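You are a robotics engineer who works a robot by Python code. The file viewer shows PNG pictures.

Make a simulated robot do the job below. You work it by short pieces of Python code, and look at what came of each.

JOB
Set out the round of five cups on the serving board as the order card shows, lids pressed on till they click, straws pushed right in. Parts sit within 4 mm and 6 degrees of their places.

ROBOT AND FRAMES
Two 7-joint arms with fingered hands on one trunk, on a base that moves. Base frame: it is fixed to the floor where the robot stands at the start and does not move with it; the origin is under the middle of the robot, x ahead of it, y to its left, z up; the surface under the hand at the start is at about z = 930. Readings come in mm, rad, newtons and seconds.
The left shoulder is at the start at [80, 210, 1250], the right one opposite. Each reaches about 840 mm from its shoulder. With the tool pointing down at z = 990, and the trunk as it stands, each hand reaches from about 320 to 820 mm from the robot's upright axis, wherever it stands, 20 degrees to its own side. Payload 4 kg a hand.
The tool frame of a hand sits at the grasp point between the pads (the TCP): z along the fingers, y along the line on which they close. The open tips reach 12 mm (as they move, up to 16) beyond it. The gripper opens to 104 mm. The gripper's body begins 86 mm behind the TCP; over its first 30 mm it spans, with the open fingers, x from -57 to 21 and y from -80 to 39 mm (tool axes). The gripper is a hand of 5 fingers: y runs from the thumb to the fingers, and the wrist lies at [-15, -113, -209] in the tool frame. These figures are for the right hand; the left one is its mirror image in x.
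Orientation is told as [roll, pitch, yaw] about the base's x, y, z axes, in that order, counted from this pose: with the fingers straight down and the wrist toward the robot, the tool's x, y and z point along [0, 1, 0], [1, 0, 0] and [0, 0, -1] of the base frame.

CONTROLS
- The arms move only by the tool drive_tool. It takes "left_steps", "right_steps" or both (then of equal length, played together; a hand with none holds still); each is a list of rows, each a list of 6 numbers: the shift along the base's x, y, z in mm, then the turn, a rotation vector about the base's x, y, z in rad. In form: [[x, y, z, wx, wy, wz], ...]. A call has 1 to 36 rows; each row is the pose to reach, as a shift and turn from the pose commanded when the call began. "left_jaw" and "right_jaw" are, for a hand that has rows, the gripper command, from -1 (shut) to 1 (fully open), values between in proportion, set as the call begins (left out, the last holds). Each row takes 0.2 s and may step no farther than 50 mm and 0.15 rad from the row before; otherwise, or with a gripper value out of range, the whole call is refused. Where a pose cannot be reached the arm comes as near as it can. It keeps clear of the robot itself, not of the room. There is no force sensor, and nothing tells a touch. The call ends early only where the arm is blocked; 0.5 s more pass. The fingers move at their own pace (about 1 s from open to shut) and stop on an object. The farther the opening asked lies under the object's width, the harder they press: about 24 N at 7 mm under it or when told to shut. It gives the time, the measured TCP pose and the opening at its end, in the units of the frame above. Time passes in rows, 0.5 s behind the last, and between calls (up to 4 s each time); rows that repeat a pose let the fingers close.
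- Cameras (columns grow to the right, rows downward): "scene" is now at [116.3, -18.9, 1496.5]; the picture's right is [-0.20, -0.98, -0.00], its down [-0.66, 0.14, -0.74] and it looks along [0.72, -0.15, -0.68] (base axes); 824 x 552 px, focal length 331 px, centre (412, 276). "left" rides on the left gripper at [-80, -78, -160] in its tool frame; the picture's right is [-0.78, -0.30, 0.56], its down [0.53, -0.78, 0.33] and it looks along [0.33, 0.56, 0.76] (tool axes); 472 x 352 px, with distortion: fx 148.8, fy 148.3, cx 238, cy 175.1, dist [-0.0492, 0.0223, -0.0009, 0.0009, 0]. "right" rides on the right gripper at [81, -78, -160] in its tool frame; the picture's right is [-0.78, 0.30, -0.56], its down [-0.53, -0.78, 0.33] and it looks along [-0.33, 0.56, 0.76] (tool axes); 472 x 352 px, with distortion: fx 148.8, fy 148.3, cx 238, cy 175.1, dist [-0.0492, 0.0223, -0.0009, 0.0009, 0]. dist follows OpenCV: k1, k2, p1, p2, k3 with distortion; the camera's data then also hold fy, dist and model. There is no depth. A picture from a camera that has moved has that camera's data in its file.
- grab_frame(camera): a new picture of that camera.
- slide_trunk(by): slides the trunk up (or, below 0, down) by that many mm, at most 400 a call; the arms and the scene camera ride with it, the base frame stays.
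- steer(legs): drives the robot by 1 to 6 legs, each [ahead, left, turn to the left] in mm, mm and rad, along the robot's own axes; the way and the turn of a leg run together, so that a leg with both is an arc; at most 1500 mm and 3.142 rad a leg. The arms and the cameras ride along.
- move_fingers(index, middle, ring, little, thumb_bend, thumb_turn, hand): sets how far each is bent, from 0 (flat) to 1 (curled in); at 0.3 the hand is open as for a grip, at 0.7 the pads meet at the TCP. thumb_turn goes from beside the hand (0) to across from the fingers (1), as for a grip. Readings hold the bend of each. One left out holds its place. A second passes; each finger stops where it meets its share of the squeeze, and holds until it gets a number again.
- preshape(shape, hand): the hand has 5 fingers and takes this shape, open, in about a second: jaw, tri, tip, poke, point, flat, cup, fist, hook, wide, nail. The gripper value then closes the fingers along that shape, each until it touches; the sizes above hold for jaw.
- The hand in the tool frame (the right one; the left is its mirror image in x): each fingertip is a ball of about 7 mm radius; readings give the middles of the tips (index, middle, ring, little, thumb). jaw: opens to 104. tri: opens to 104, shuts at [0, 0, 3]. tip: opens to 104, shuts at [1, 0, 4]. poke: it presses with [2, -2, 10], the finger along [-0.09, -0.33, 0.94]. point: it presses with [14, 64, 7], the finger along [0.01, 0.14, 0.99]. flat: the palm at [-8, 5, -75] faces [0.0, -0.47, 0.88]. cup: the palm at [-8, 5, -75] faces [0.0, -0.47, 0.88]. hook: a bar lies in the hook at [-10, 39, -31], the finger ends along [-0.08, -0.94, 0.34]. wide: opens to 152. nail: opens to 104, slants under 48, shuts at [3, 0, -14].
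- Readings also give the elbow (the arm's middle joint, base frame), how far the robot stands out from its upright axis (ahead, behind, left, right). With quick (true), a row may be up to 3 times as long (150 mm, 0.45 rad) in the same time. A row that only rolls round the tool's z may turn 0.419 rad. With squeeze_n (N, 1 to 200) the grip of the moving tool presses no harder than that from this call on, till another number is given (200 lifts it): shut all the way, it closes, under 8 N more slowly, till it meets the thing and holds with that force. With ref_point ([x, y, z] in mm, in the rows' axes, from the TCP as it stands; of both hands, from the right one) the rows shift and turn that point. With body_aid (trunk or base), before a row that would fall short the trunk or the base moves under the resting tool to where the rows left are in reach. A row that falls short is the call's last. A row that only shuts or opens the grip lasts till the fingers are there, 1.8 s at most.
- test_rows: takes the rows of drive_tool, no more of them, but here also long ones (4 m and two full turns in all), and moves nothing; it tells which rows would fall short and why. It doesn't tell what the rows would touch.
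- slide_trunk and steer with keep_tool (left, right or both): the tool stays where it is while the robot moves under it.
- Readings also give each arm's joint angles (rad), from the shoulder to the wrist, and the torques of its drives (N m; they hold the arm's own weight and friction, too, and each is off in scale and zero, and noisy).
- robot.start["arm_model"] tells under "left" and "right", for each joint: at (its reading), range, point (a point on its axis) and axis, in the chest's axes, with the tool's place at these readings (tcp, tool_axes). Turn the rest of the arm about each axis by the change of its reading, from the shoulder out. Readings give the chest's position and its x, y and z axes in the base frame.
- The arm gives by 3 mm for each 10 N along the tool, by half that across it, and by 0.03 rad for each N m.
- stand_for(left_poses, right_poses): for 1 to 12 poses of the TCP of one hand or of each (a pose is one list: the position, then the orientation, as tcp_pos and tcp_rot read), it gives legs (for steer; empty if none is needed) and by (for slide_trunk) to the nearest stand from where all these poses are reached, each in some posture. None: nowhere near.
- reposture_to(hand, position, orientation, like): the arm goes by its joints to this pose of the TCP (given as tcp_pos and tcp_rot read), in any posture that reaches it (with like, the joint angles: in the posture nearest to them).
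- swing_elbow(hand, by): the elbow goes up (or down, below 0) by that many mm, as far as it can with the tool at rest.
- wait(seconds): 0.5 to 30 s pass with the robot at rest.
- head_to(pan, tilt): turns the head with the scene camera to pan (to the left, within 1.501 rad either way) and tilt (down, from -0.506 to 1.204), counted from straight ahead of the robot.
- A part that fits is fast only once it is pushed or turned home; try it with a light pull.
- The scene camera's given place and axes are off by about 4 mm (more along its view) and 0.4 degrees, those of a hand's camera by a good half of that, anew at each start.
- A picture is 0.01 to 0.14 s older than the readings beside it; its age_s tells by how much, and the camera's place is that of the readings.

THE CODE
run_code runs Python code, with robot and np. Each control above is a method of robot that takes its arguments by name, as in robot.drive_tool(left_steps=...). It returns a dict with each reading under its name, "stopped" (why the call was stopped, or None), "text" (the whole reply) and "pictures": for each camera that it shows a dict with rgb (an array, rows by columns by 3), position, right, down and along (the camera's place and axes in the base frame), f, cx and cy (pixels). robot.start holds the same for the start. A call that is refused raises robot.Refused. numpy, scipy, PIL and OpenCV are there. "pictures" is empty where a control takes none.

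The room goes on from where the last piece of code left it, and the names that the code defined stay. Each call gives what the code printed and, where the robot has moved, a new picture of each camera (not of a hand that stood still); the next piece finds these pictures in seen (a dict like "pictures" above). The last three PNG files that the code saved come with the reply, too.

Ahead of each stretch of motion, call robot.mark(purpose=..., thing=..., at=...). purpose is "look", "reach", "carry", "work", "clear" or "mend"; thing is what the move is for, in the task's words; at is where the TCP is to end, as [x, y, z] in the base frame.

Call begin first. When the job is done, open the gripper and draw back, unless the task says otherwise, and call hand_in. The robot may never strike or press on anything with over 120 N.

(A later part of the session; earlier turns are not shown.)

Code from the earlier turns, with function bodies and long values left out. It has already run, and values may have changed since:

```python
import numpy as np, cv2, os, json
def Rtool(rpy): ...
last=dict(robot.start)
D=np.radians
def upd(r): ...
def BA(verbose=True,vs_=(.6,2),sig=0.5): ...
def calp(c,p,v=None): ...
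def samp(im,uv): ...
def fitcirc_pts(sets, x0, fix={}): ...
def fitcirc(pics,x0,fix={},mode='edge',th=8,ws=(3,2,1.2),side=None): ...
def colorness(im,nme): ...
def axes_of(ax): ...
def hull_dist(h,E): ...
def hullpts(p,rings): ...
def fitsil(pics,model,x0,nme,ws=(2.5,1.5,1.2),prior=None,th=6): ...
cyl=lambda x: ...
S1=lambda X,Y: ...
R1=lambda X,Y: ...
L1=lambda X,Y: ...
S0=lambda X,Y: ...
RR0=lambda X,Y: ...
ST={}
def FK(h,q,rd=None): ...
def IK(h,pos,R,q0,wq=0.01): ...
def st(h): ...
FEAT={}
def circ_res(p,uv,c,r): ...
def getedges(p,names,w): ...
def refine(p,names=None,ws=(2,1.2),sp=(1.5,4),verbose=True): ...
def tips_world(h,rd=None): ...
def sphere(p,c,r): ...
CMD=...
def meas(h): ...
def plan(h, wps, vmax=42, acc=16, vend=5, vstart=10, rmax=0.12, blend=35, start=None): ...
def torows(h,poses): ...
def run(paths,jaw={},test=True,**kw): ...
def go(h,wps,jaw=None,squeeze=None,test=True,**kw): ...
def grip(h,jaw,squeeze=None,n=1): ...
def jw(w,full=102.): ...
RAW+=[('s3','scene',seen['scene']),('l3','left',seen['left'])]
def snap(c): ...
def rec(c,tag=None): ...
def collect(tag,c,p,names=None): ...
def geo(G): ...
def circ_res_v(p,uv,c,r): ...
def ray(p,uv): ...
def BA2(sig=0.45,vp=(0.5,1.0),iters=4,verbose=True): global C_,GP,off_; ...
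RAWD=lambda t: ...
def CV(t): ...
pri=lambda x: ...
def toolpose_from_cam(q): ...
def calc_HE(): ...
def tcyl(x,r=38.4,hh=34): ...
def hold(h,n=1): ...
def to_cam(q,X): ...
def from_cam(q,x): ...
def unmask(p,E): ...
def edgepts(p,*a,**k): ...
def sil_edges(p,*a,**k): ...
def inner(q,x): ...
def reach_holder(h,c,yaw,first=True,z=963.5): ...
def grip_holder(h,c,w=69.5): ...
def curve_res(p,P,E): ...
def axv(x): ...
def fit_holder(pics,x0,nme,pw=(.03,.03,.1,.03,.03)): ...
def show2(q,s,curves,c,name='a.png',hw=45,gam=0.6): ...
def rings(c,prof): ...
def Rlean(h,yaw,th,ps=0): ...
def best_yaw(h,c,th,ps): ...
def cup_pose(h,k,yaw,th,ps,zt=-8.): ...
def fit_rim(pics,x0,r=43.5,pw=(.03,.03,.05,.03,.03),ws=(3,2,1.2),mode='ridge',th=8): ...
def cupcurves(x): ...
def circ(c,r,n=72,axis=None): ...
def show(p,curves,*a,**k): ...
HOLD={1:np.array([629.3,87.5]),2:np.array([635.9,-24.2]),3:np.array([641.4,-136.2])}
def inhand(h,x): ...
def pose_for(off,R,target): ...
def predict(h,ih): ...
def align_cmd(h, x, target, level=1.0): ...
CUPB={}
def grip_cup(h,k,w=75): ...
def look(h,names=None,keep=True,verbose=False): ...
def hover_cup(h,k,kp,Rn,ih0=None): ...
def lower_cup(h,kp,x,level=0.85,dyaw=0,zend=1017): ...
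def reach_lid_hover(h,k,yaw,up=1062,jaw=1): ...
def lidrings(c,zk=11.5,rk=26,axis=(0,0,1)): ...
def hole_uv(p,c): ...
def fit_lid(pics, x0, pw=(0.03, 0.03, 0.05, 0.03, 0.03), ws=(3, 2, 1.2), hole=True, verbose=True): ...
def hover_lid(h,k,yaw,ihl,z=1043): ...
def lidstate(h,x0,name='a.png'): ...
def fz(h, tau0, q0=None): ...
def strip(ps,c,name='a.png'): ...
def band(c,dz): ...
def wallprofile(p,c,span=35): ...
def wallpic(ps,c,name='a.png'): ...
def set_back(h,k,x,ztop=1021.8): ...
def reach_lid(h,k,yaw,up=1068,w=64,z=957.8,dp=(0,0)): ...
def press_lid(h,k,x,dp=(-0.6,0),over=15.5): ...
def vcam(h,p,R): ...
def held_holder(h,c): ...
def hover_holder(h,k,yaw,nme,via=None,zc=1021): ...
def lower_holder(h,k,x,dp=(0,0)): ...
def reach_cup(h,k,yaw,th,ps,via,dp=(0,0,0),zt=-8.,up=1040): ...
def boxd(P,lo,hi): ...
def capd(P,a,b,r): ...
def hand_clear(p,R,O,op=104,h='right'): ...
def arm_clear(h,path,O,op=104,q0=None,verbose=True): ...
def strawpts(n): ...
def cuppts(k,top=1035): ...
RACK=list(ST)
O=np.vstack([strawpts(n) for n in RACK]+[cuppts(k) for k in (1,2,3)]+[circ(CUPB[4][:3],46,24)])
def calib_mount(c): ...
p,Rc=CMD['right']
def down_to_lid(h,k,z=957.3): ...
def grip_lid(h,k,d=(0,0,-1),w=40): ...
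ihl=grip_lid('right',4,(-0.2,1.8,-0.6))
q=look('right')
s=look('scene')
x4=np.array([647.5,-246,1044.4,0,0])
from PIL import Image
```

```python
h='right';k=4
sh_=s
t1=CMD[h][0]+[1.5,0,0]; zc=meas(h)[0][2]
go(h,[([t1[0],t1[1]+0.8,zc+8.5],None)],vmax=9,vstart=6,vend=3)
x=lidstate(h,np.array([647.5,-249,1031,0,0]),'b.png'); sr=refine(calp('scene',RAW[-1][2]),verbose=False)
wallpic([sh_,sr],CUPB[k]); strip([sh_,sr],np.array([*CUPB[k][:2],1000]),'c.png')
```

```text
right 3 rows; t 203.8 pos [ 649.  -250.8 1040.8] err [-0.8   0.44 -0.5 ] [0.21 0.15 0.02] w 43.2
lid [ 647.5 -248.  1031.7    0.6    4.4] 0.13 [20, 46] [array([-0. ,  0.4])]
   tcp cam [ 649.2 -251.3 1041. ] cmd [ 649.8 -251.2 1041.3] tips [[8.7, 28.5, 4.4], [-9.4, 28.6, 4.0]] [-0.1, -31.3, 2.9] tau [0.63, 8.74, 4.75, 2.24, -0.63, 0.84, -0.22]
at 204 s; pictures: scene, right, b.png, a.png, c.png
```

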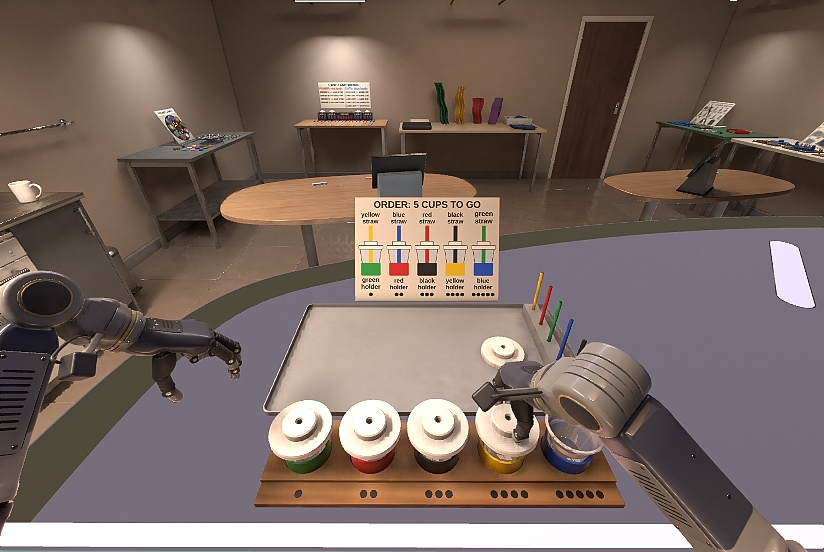

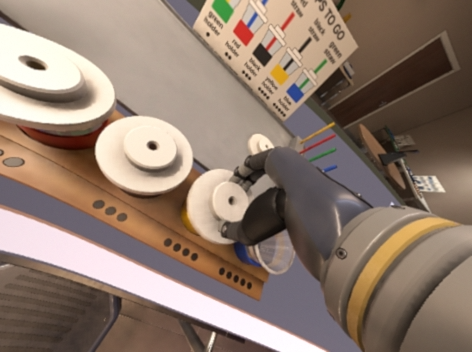

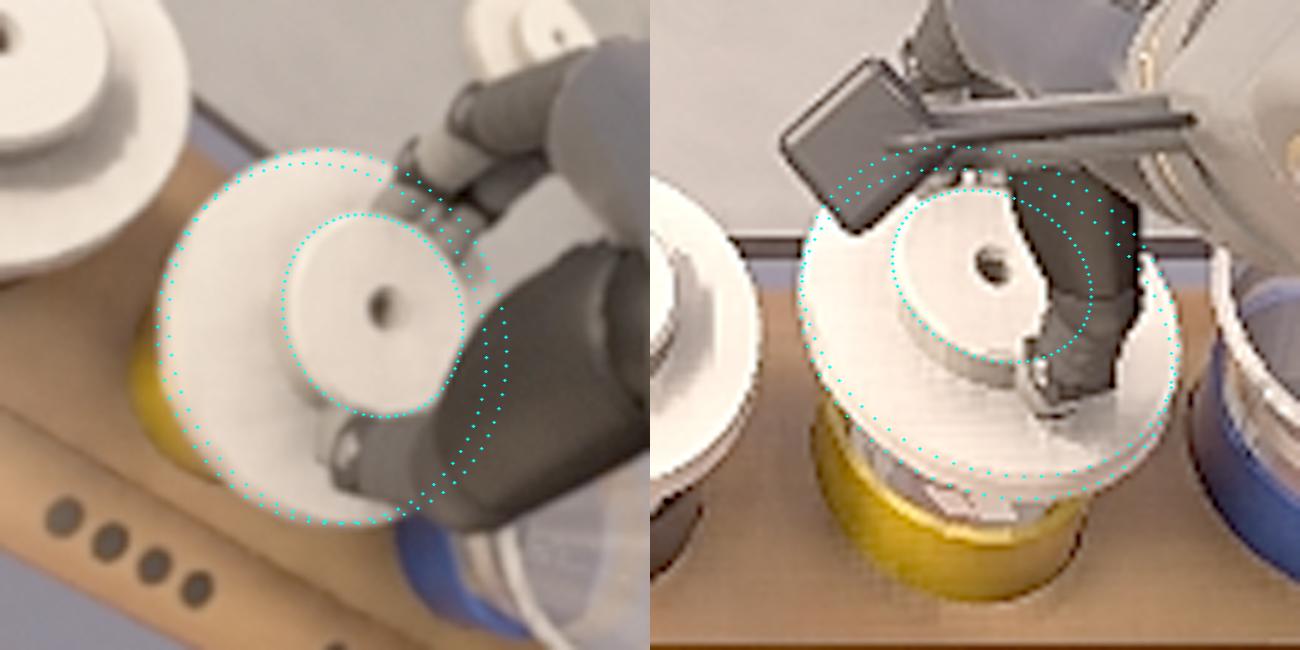

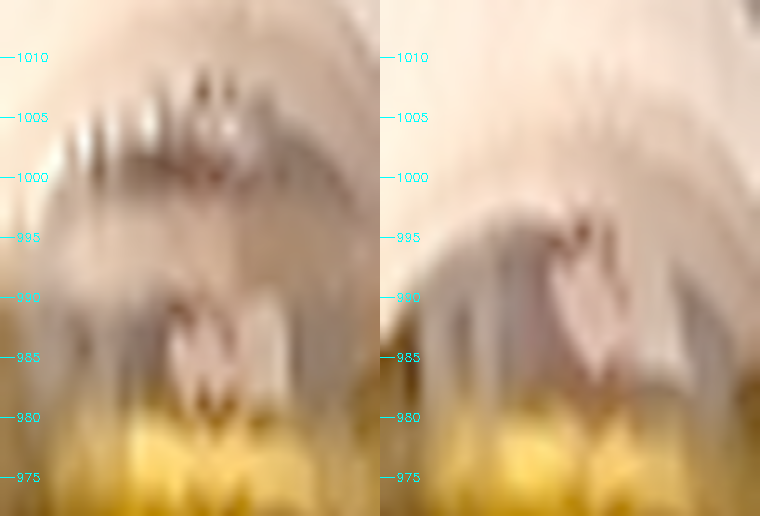

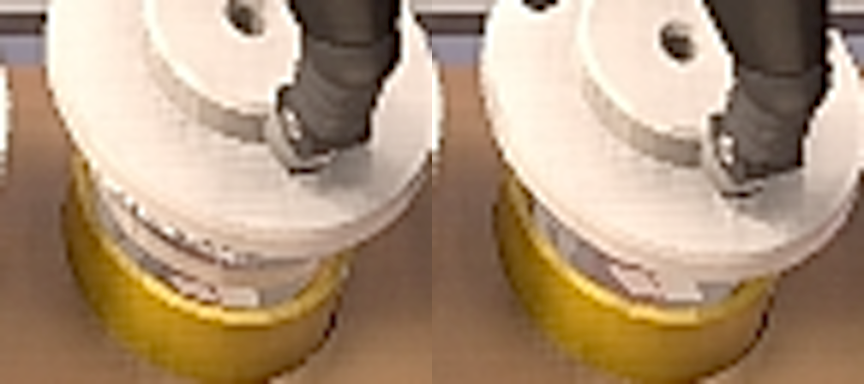

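```python
go('right',[([649.6,-251.4,1031.3],None)],vmax=5,vstart=4,vend=3)
x=lidstate('right',[*HOLD[4],1023,0,0],'b.png')
print(FEAT['L5']['c'], ST)
# clearance test for the reach to lid 5
c=FEAT['L5']['c']
```

```text
right 3 rows; t 204.9 pos [ 650.4 -251.7 1033.4] err [ 0.8 -0.3  2.1] [ 0.23  0.03 -0.04] w 43.3
lid [ 648.2 -248.4 1023.8   -1.5    5.3] 0.14 [19, 51] [array([-0. ,  0.6])]
   tcp cam [ 650.3 -251.5 1032.5] cmd [ 649.6 -251.4 1031.3] tips [[8.7, 28.5, 4.4], [-9.1, 27.6, 2.7]] [-0.1, -31.3, 2.9] tau [0.78, 7.71, 3.47, 1.95, -0.31, 0.47, -0.21]
[ 894.9 -298.2  945.8] {'yellow': array([1027.2, -397.9, 1083.4, 1028. , -398.1,  972.3,    3.8]), 'red': array([ 966.4, -400.3, 1083.3,  969.7, -401.6,  971. ,    3.7]), 'green': array([ 907.9, -403.7, 1082.4,  910.4, -405. ,  969.4,    3.6]), 'blue': array([ 846.6, -405.7, 1083.6,  850.6, -408.1,  969. ,    3.5]), 'black': array([ 788.5, -410.5, 1084.8,  789.4, -411. ,  969.1,    3.8])}
at 205 s; pictures: scene, right, b.png
```

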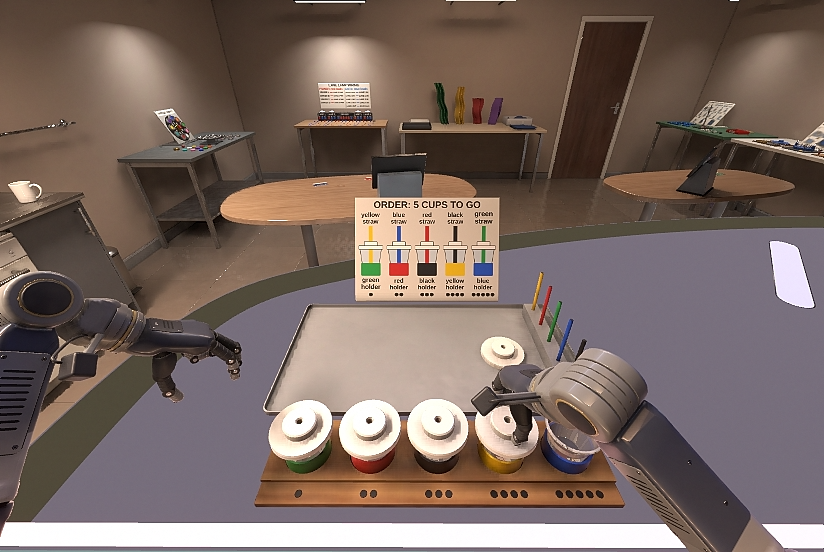

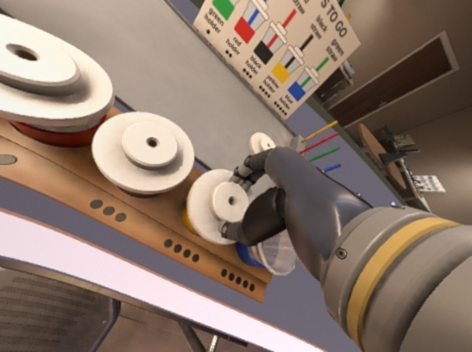

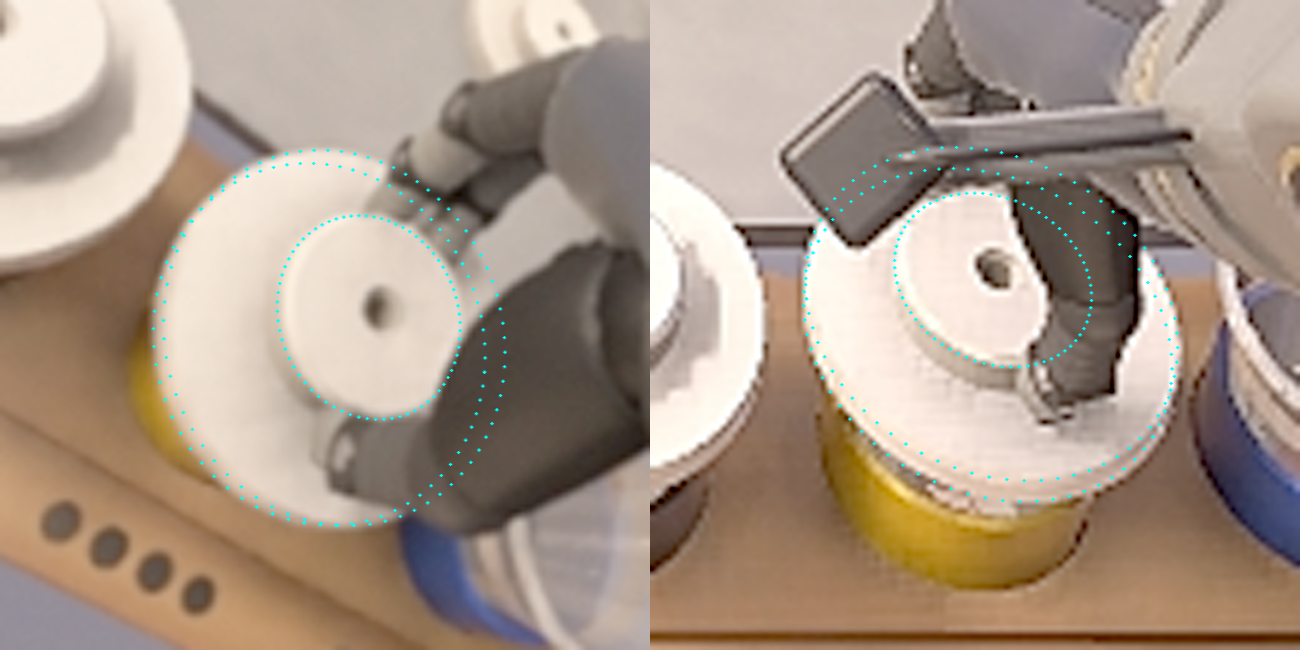

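```python
O=np.vstack([strawpts(n) for n in ST]+[RACK]+[cuppts(5)])
h='right'; c=FEAT['L5']['c']; p=CMD[h][0]
for yaw in (-5,0,8,15):
    Rn=Rtool([0,0,D(yaw)]); cx,cy=c[:2]
    path=plan(h,[([p[0],p[1],1068],None),([cx-30,cy,1055],Rn),([cx,cy,990],None,25),([cx,cy,957],None,10)],blend=22,vend=3)
    print(yaw,end=' '); arm_clear(h,path,O,64)
    print(robot.test_rows(right_steps=torows(h,path))['text'][:200])
```

```text
Traceback (most recent call last):
  File "code95", line 1, in <module>
    O=np.vstack([strawpts(n) for n in ST]+[RACK]+[cuppts(5)])
ValueError: all the input array dimensions except for the concatenation axis must match exactly, but along dimension 1, the array at index 0 has size 3 and the array at index 5 has size 5
at 205 s; pictures: none, as the robot has not moved
```

```python
print(RACK)
O=np.vstack([strawpts(n) for n in ST]+[cuppts(5)])
h='right'; c=FEAT['L5']['c']; p=CMD[h][0]
for yaw in (-5,0,8,15):
    Rn=Rtool([0,0,D(yaw)]); cx,cy=c[:2]
    path=plan(h,[([p[0],p[1],1068],None),([cx-30,cy,1055],Rn),([cx,cy,990],None,25),([cx,cy,957],None,10)],blend=22,vend=3)
    print(yaw,end=' '); arm_clear(h,path,O,64)
    print(robot.test_rows(right_steps=torows(h,path))['text'][:200])
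```

```text
['yellow', 'red', 'green', 'blue', 'black']
-5 hand clearance (np.float64(44.1), 'curled', 7, [872.0, -298.0, 1038.0]) forearm (np.float64(46.6), 13, [515.0, -432.0, 1108.0]) end q [0.44, 1.11, -1.0, 0.98, 0.56, -1.15, 0.53]
every row is in reach
right fingertips at the last pose, as now bent (base frame): [[925.0, -292.0, 952.0], [923.0, -310.0, 953.0], [890.0, -323.0, 1022.0], [886.0, -335.0, 1026.0], [865.0, -296.0, 95
0 hand clearance (np.float64(46.6), 'curled', 0, [650.0, -251.0, 1049.0]) forearm (np.float64(47.0), 13, [513.0, -435.0, 1107.0]) end q [0.45, 1.11, -0.99, 0.98, 0.62, -1.13, 0.41]
every row is in reach
right fingertips at the last pose, as now bent (base frame): [[925.0, -290.0, 952.0], [924.0, -308.0, 953.0], [892.0, -324.0, 1022.0], [890.0, -336.0, 1026.0], [865.0, -299.0, 95
8 hand clearance (np.float64(40.7), 'neck', 13, [895.0, -298.0, 957.0]) forearm (np.float64(48.3), 13, [511.0, -439.0, 1107.0]) end q [0.47, 1.11, -0.97, 0.96, 0.72, -1.09, 0.21]
every row is in reach
right fingertips at the last pose, as now bent (base frame): [[923.0, -286.0, 952.0], [925.0, -304.0, 953.0], [895.0, -324.0, 1022.0], [895.0, -336.0, 1026.0], [865.0, -303.0, 95
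15 hand clearance (np.float64(33.3), 'body', 13, [895.0, -298.0, 957.0]) forearm (np.float64(49.1), 13, [511.0, -440.0, 1108.0]) end q [0.48, 1.11, -0.95, 0.92, 0.81, -1.07, 0.03]
every row is in reach
right fingertips at the last pose, as now bent (base frame): [[921.0, -282.0, 952.0], [925.0, -300.0, 953.0], [898.0, -324.0, 1022.0], [900.0, -336.0, 1026.0], [866.0, -307.0, 95
at 205 s; pictures: scene
```

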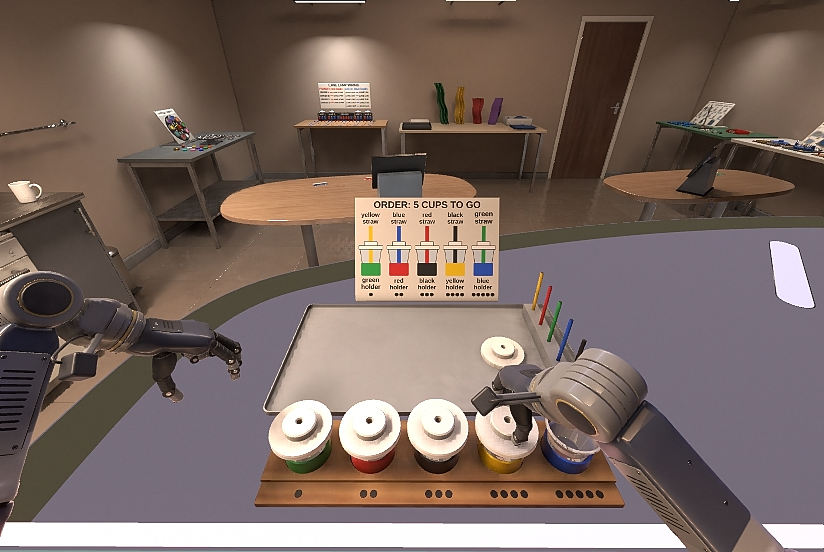

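```python
q,s=reach_lid('right',5,4,z=957)
```

```text
right 15 rows; t 209.3 pos [ 896.8 -298.3  956.3] err [ 1.88 -0.08 -0.7 ] [0.17 0.07 0.18] w 65.4
  (unrefined right 0 [0. 0. 0.] [-0. -0. -0.] )
tcp by cam [ 895.  -297.5  955.7] lid [ 894.9 -298.2  945.8] 0
lid [ 893.9 -297.5  946.     1.     1.9] 0.2 [36, 56] [array([0.8, 0.3])]
in tool [ 1.  -2.9 10.3]
at 209 s; pictures: scene, right, a.png
```

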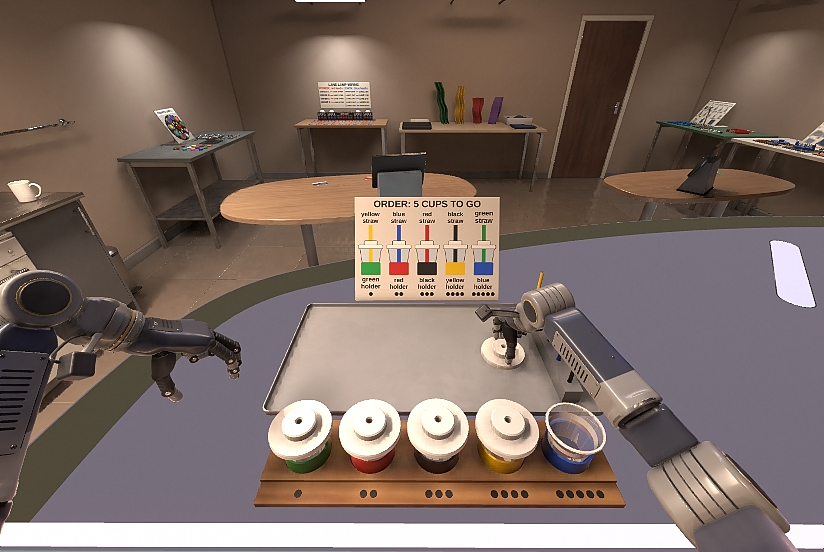

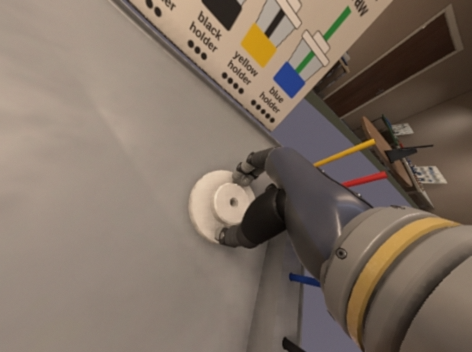

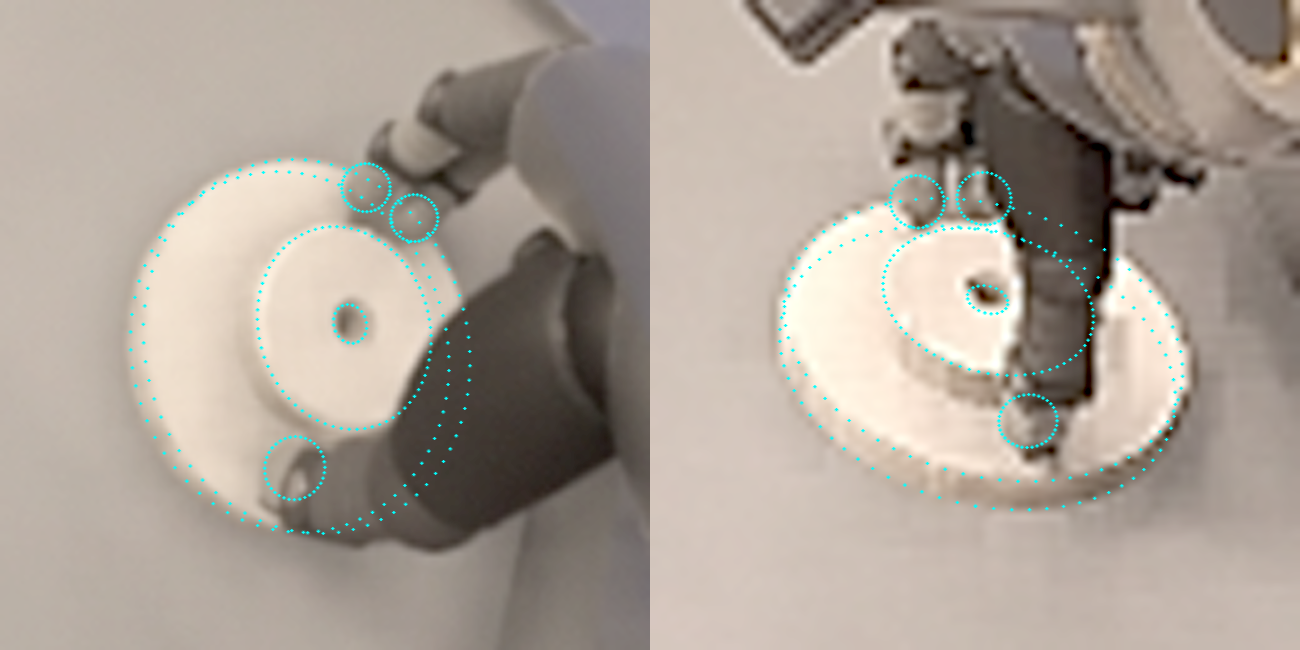

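```python
print('prev ihl',ihl)
ihl=grip_lid('right',5,(-0.6,0.3,0))
q,s,x=hover_lid('right',5,4,(ihl[0],np.array([0,0,-1.])))
```

```text
prev ihl (array([ 0.1,  2. , 12.3]), array([ 0., -0., -1.]))
right 2 rows; t 210.6 pos [ 896.7 -298.6  955.9] err [ 2.38 -0.68 -1.1 ] [0.27 0.19 0.07] w 46.1
right t 210.6 pos [896.7, -298.6, 955.9] rot [0.29 0.17 4.07] w 46.1 elbow [510.6, -440.5, 1103.1] chest z 1248.6
   tips [[8.7, 30.4, 4.1], [-8.6, 31.2, 3.5], [-24.8, -7.1, -61.9], [-36.0, -7.3, -67.5], [0.3, -29.7, 3.0]] bend [0.51, 0.52, 1.0, 1.0, 0.53, 1.0]
   q [0.464, 1.103, -0.976, 0.983, 0.66, -1.117, 0.319] tau [0.87, 14.71, 4.56, 4.09, -0.2, 0.6, -0.26]
  (unrefined right 0 [0. 0. 0.] [-0.  0. -0.] )
lid [ 897.  -296.9  945.8    0.1    0.2] 0.21 [32, 61] [array([1.1, 0.7])]
in tool (array([ 1.6,  0.4, 10.2]), array([ 0., -0., -1.]))
right 14 rows; t 213.8 pos [ 653.7 -363.4 1052.5] err [-0.38 -0.51 -0.65] [0.27 0.19 0.07] w 45.5
right t 213.8 pos [653.7, -363.4, 1052.5] rot [0.29 0.17 4.07] w 45.5 elbow [373.9, -524.6, 1053.6] chest z 1250.7
   tips [[8.7, 30.4, 4.1], [-8.7, 30.9, 3.1], [-24.8, -5.1, -64.9], [-37.0, -5.6, -70.7], [1.5, -29.6, 3.4]] bend [0.52, 0.52, 1.0, 1.0, 0.53, 1.0]
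   q [1.108, 0.887, -0.988, 2.077, 0.766, -1.733, 0.394] tau [0.41, 9.3, 4.84, 2.0, -0.41, 0.9, -0.17]
pred [ 654.  -361.7 1042.4    0.3   -0.5]
lid [ 654.3 -360.9 1042.3    0.1    4.6] 0.13 [23, 41] [array([-0.2,  0.2])]
at 214 s; pictures: scene, right, b.png, a.png
```

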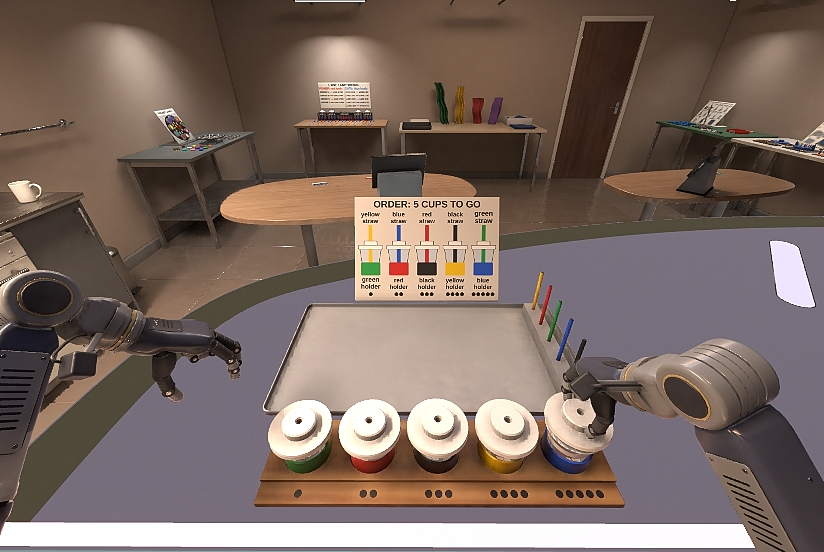

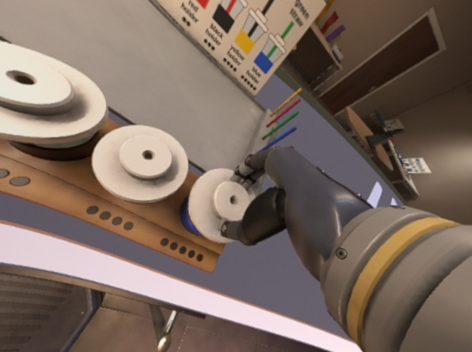

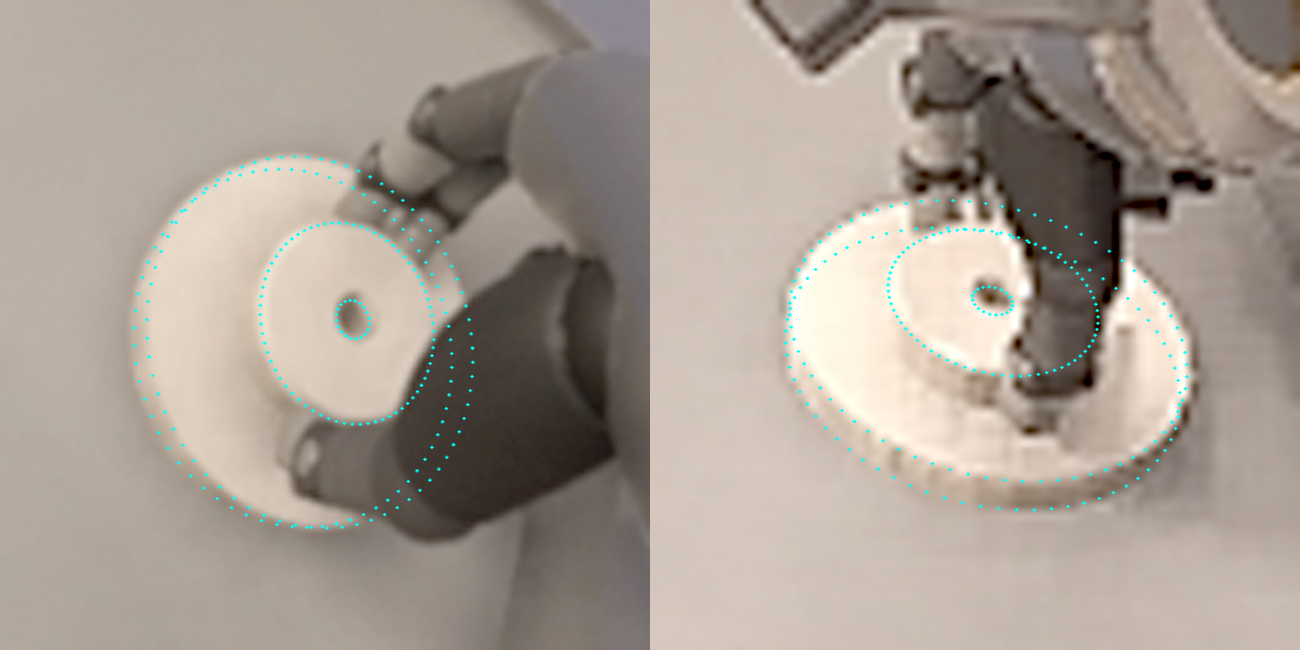

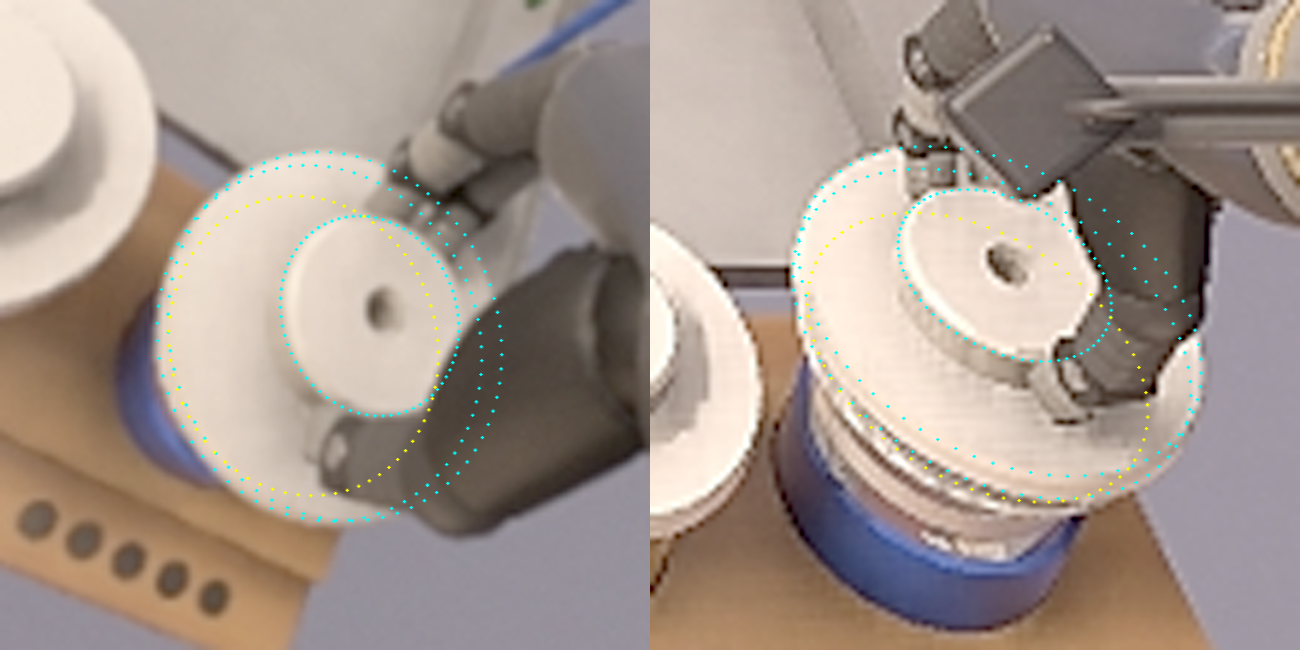

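```python
h='right';k=5; sh_=s
tau0=np.array(last[h+'_joint torques'])
t1,R1_=align_cmd(h,np.array([654.6,-361.6,1042.3,0,0]),[CUPB[k][0]-0.6,CUPB[k][1],1036],0.7)
robot.mark(purpose='work',thing='lid 5',at=[float(v) for v in t1-[0,0,13]])
go(h,[(t1,R1_),(t1-[0,0,12],None),(t1+[-1.5,0,-13-15],None,4)],vmax=5,vstart=4,vend=3,blend=2)
x=lidstate(h,[*CUPB[k][:2],1023,0,0],'b.png'); F=fz(h,tau0); print('F',F)
zc=meas(h)[0][2]
assert zc<1033.9 and F[2]<-17 and x[2]<1025
go(h,[([t1[0],t1[1],zc+8.5],None)],vmax=9,vstart=6,vend=3)
x=lidstate(h,x+[0,0,8,0,0],'b.png'); sr=refine(calp('scene',RAW[-1][2]),verbose=False)
wallpic([sh_,sr],CUPB[k]); strip([sh_,sr],np.array([*CUPB[k][:2],1000]),'c.png')
```

```text
right 8 rows; t 215.6 pos [ 653.8 -361.9 1030.5] err [ 2.05  0.65 11.65] [ 0.23 -0.85 -0.05] w 46.0
lid [ 653.3 -360.  1023.3   -1.1    6.5] 0.16 [23, 40] [array([-0.2,  0.2])]
   tcp cam [ 653.1 -362.3 1031.6] cmd [ 651.8 -362.5 1018.9] tips [[8.7, 30.4, 4.1], [-8.7, 30.9, 3.1]] [1.5, -29.6, 3.4] tau [0.97, 1.54, -3.34, -2.42, 0.64, -2.75, -0.49]
F [ -3.5   0.6 -27.4]
right 3 rows; t 216.7 pos [ 651.5 -362.  1036.1] err [-1.75  0.55 -2.9 ] [0.22 0.07 0.01] w 45.5
lid [ 652.7 -359.6 1027.5   -0.2    5. ] 0.14 [22, 43] [array([-0.2,  0.4])]
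   tcp cam [ 652.8 -361.9 1036.3] cmd [ 653.3 -362.5 1039. ] tips [[8.7, 30.4, 4.1], [-8.7, 30.9, 3.1]] [1.5, -29.6, 3.4] tau [0.67, 8.16, 4.86, 2.87, -0.36, 0.87, -0.2]
at 217 s; pictures: scene, right, b.png, a.png, c.png
```

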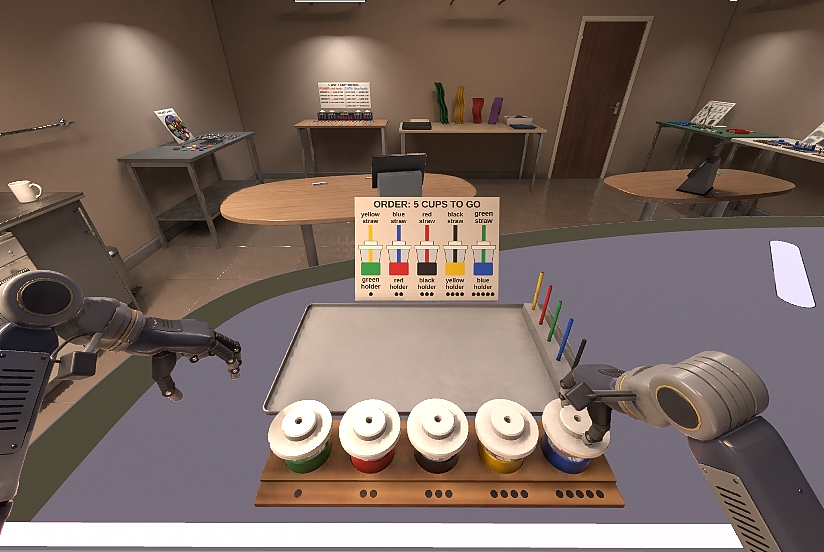

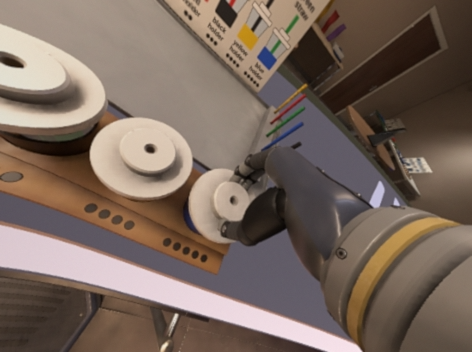

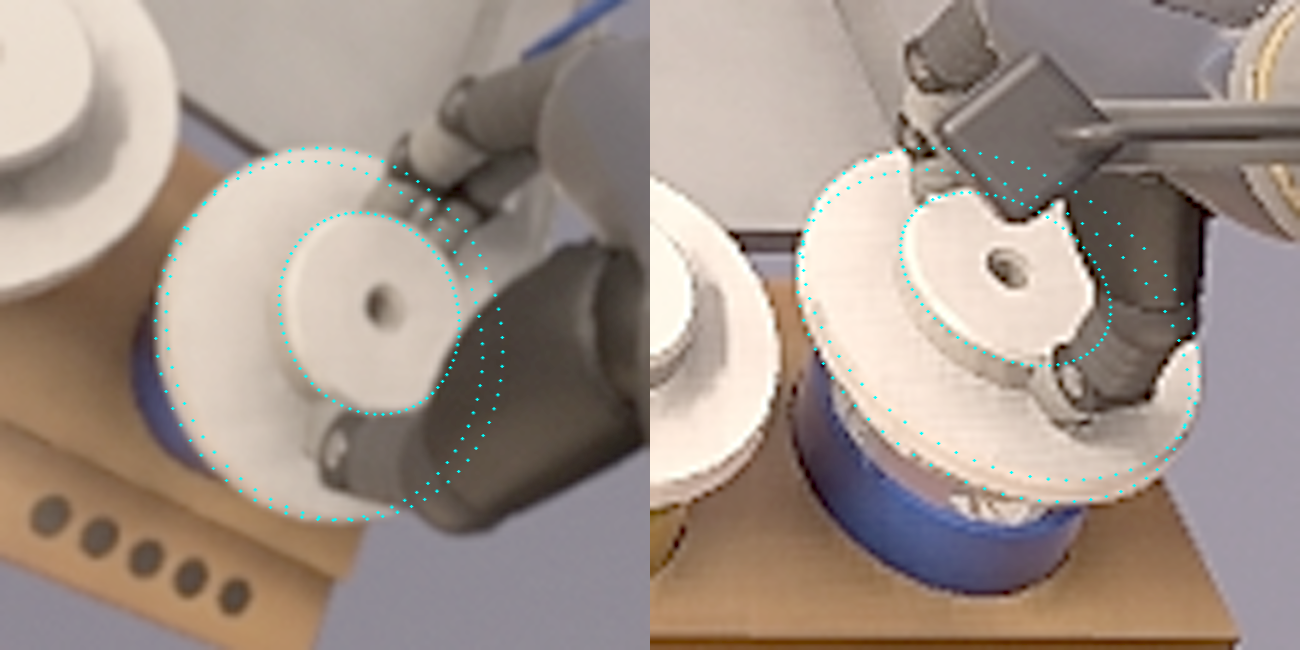

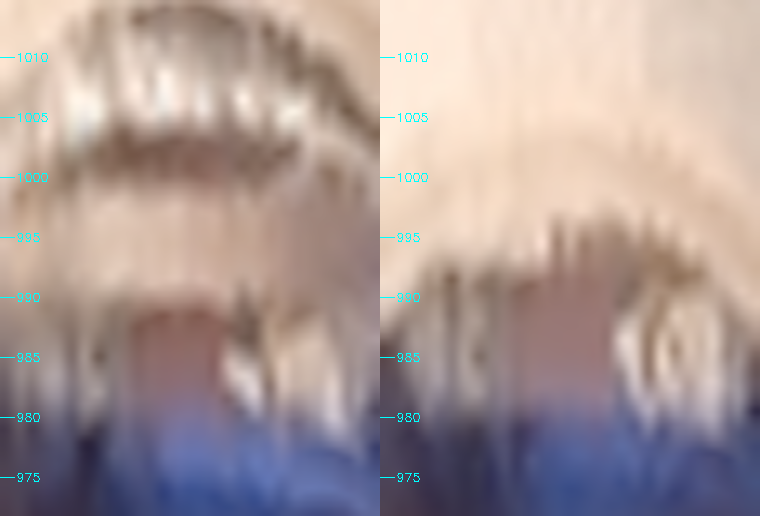

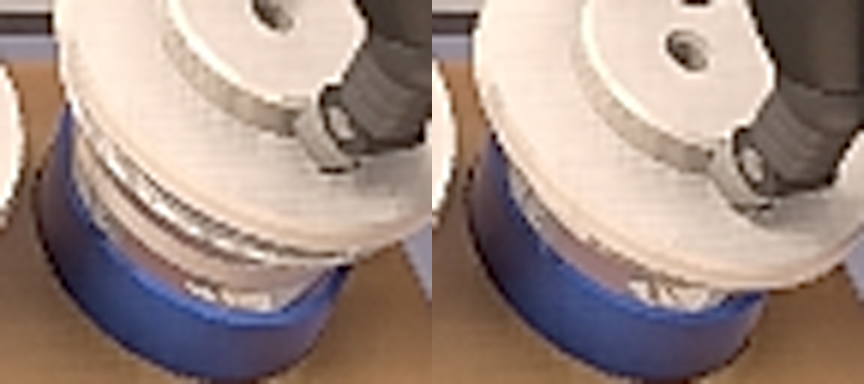

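```python
go(h,[(CMD[h][0]+[0.5,0,4],None)],vmax=5,vstart=4,vend=3)
x=lidstate(h,x+[0,0,4,0,0],'b.png'); sr2=refine(calp('scene',RAW[-1][2]),verbose=False)
wallpic([sh_,sr,sr2],CUPB[k]); strip([sh_,sr2],np.array([*CUPB[k][:2],1000]),'c.png')
```

```text
right 1 rows; t 217.2 pos [ 652.9 -362.5 1040.9] err [-0.85  0.05 -2.1 ] [0.22 0.07 0.13] w 45.5
lid [ 653.1 -360.3 1031.3    0.3    5. ] 0.14 [23, 41] [array([-0.2,  0.3])]
   tcp cam [ 653.  -362.6 1040.4] cmd [ 653.8 -362.5 1043. ] tips [[8.7, 30.4, 4.1], [-8.7, 30.9, 3.1]] [1.5, -29.6, 3.4] tau [0.68, 9.07, 4.83, 2.64, -0.33, 0.79, -0.15]
at 217 s; pictures: scene, right, b.png, a.png, c.png
```

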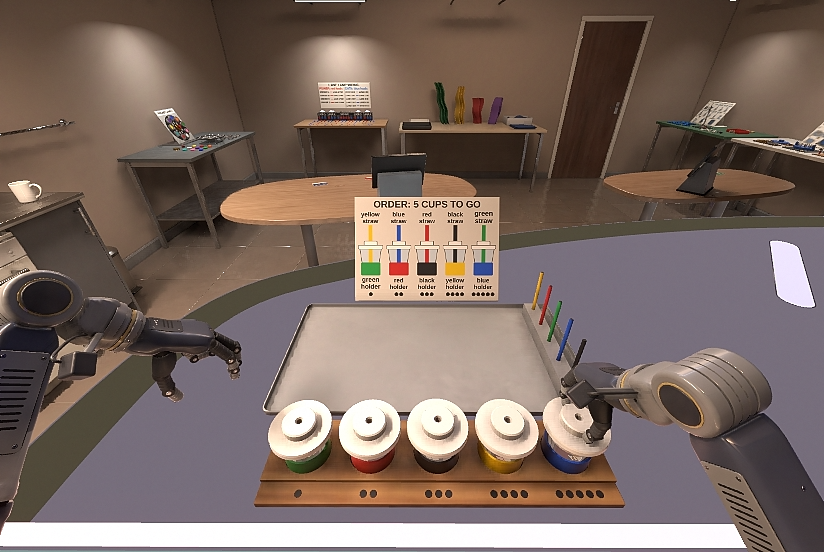

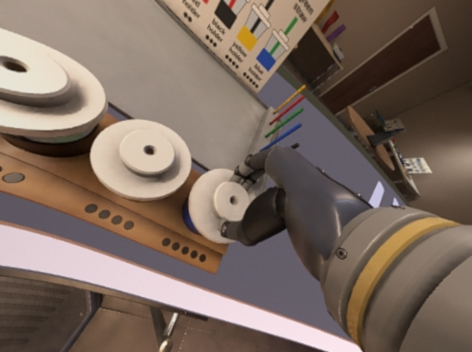

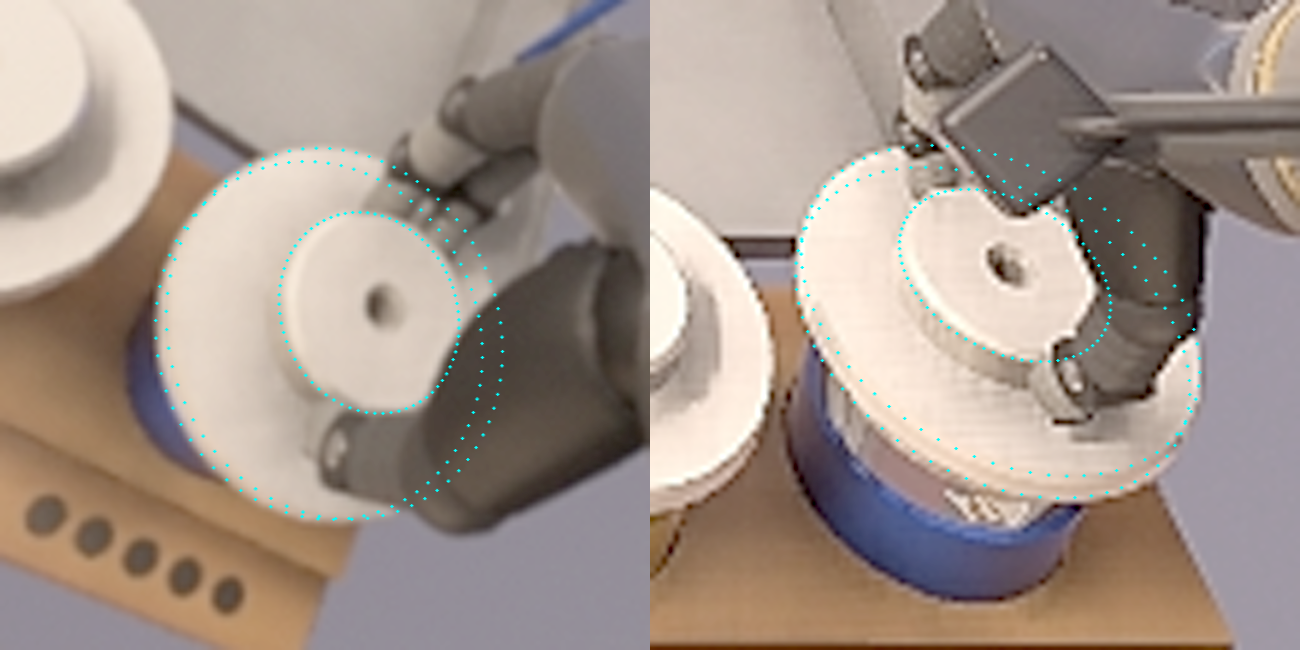

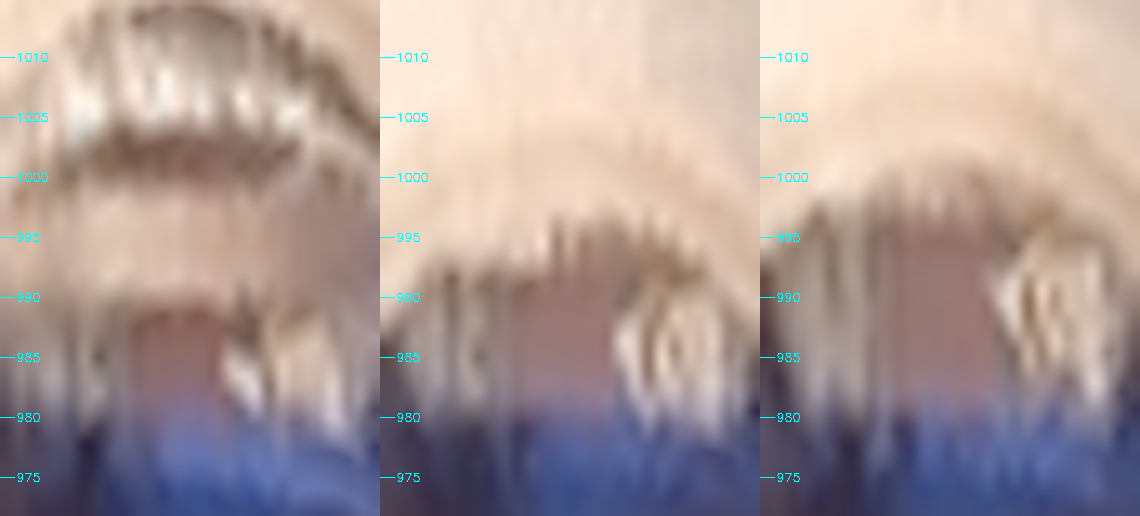

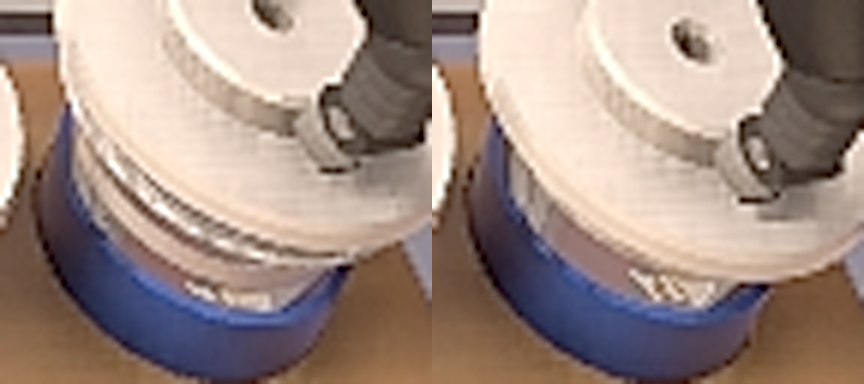

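```python
go('right',[([653.0,-362.5,1030.0],None)],vmax=5,vstart=4,vend=3)
x=lidstate('right',[*HOLD[5],1023,0,0],'b.png')
```

```text
right 3 rows; t 218.2 pos [ 655.2 -362.6 1031.9] err [ 2.2 -0.1  1.9] [ 0.3  -0.21  0.13] w 45.4
lid [ 654.4 -360.3 1022.8   -1.     5.1] 0.13 [23, 41] [array([-0.2,  0.3])]
   tcp cam [ 653.9 -362.6 1032.1] cmd [ 653.  -362.5 1030. ] tips [[8.7, 30.4, 4.1], [-8.7, 30.9, 3.1]] [1.5, -29.6, 3.4] tau [0.74, 6.23, 2.55, 0.46, -0.31, -0.26, -0.4]
at 218 s; pictures: scene, right, b.png
```

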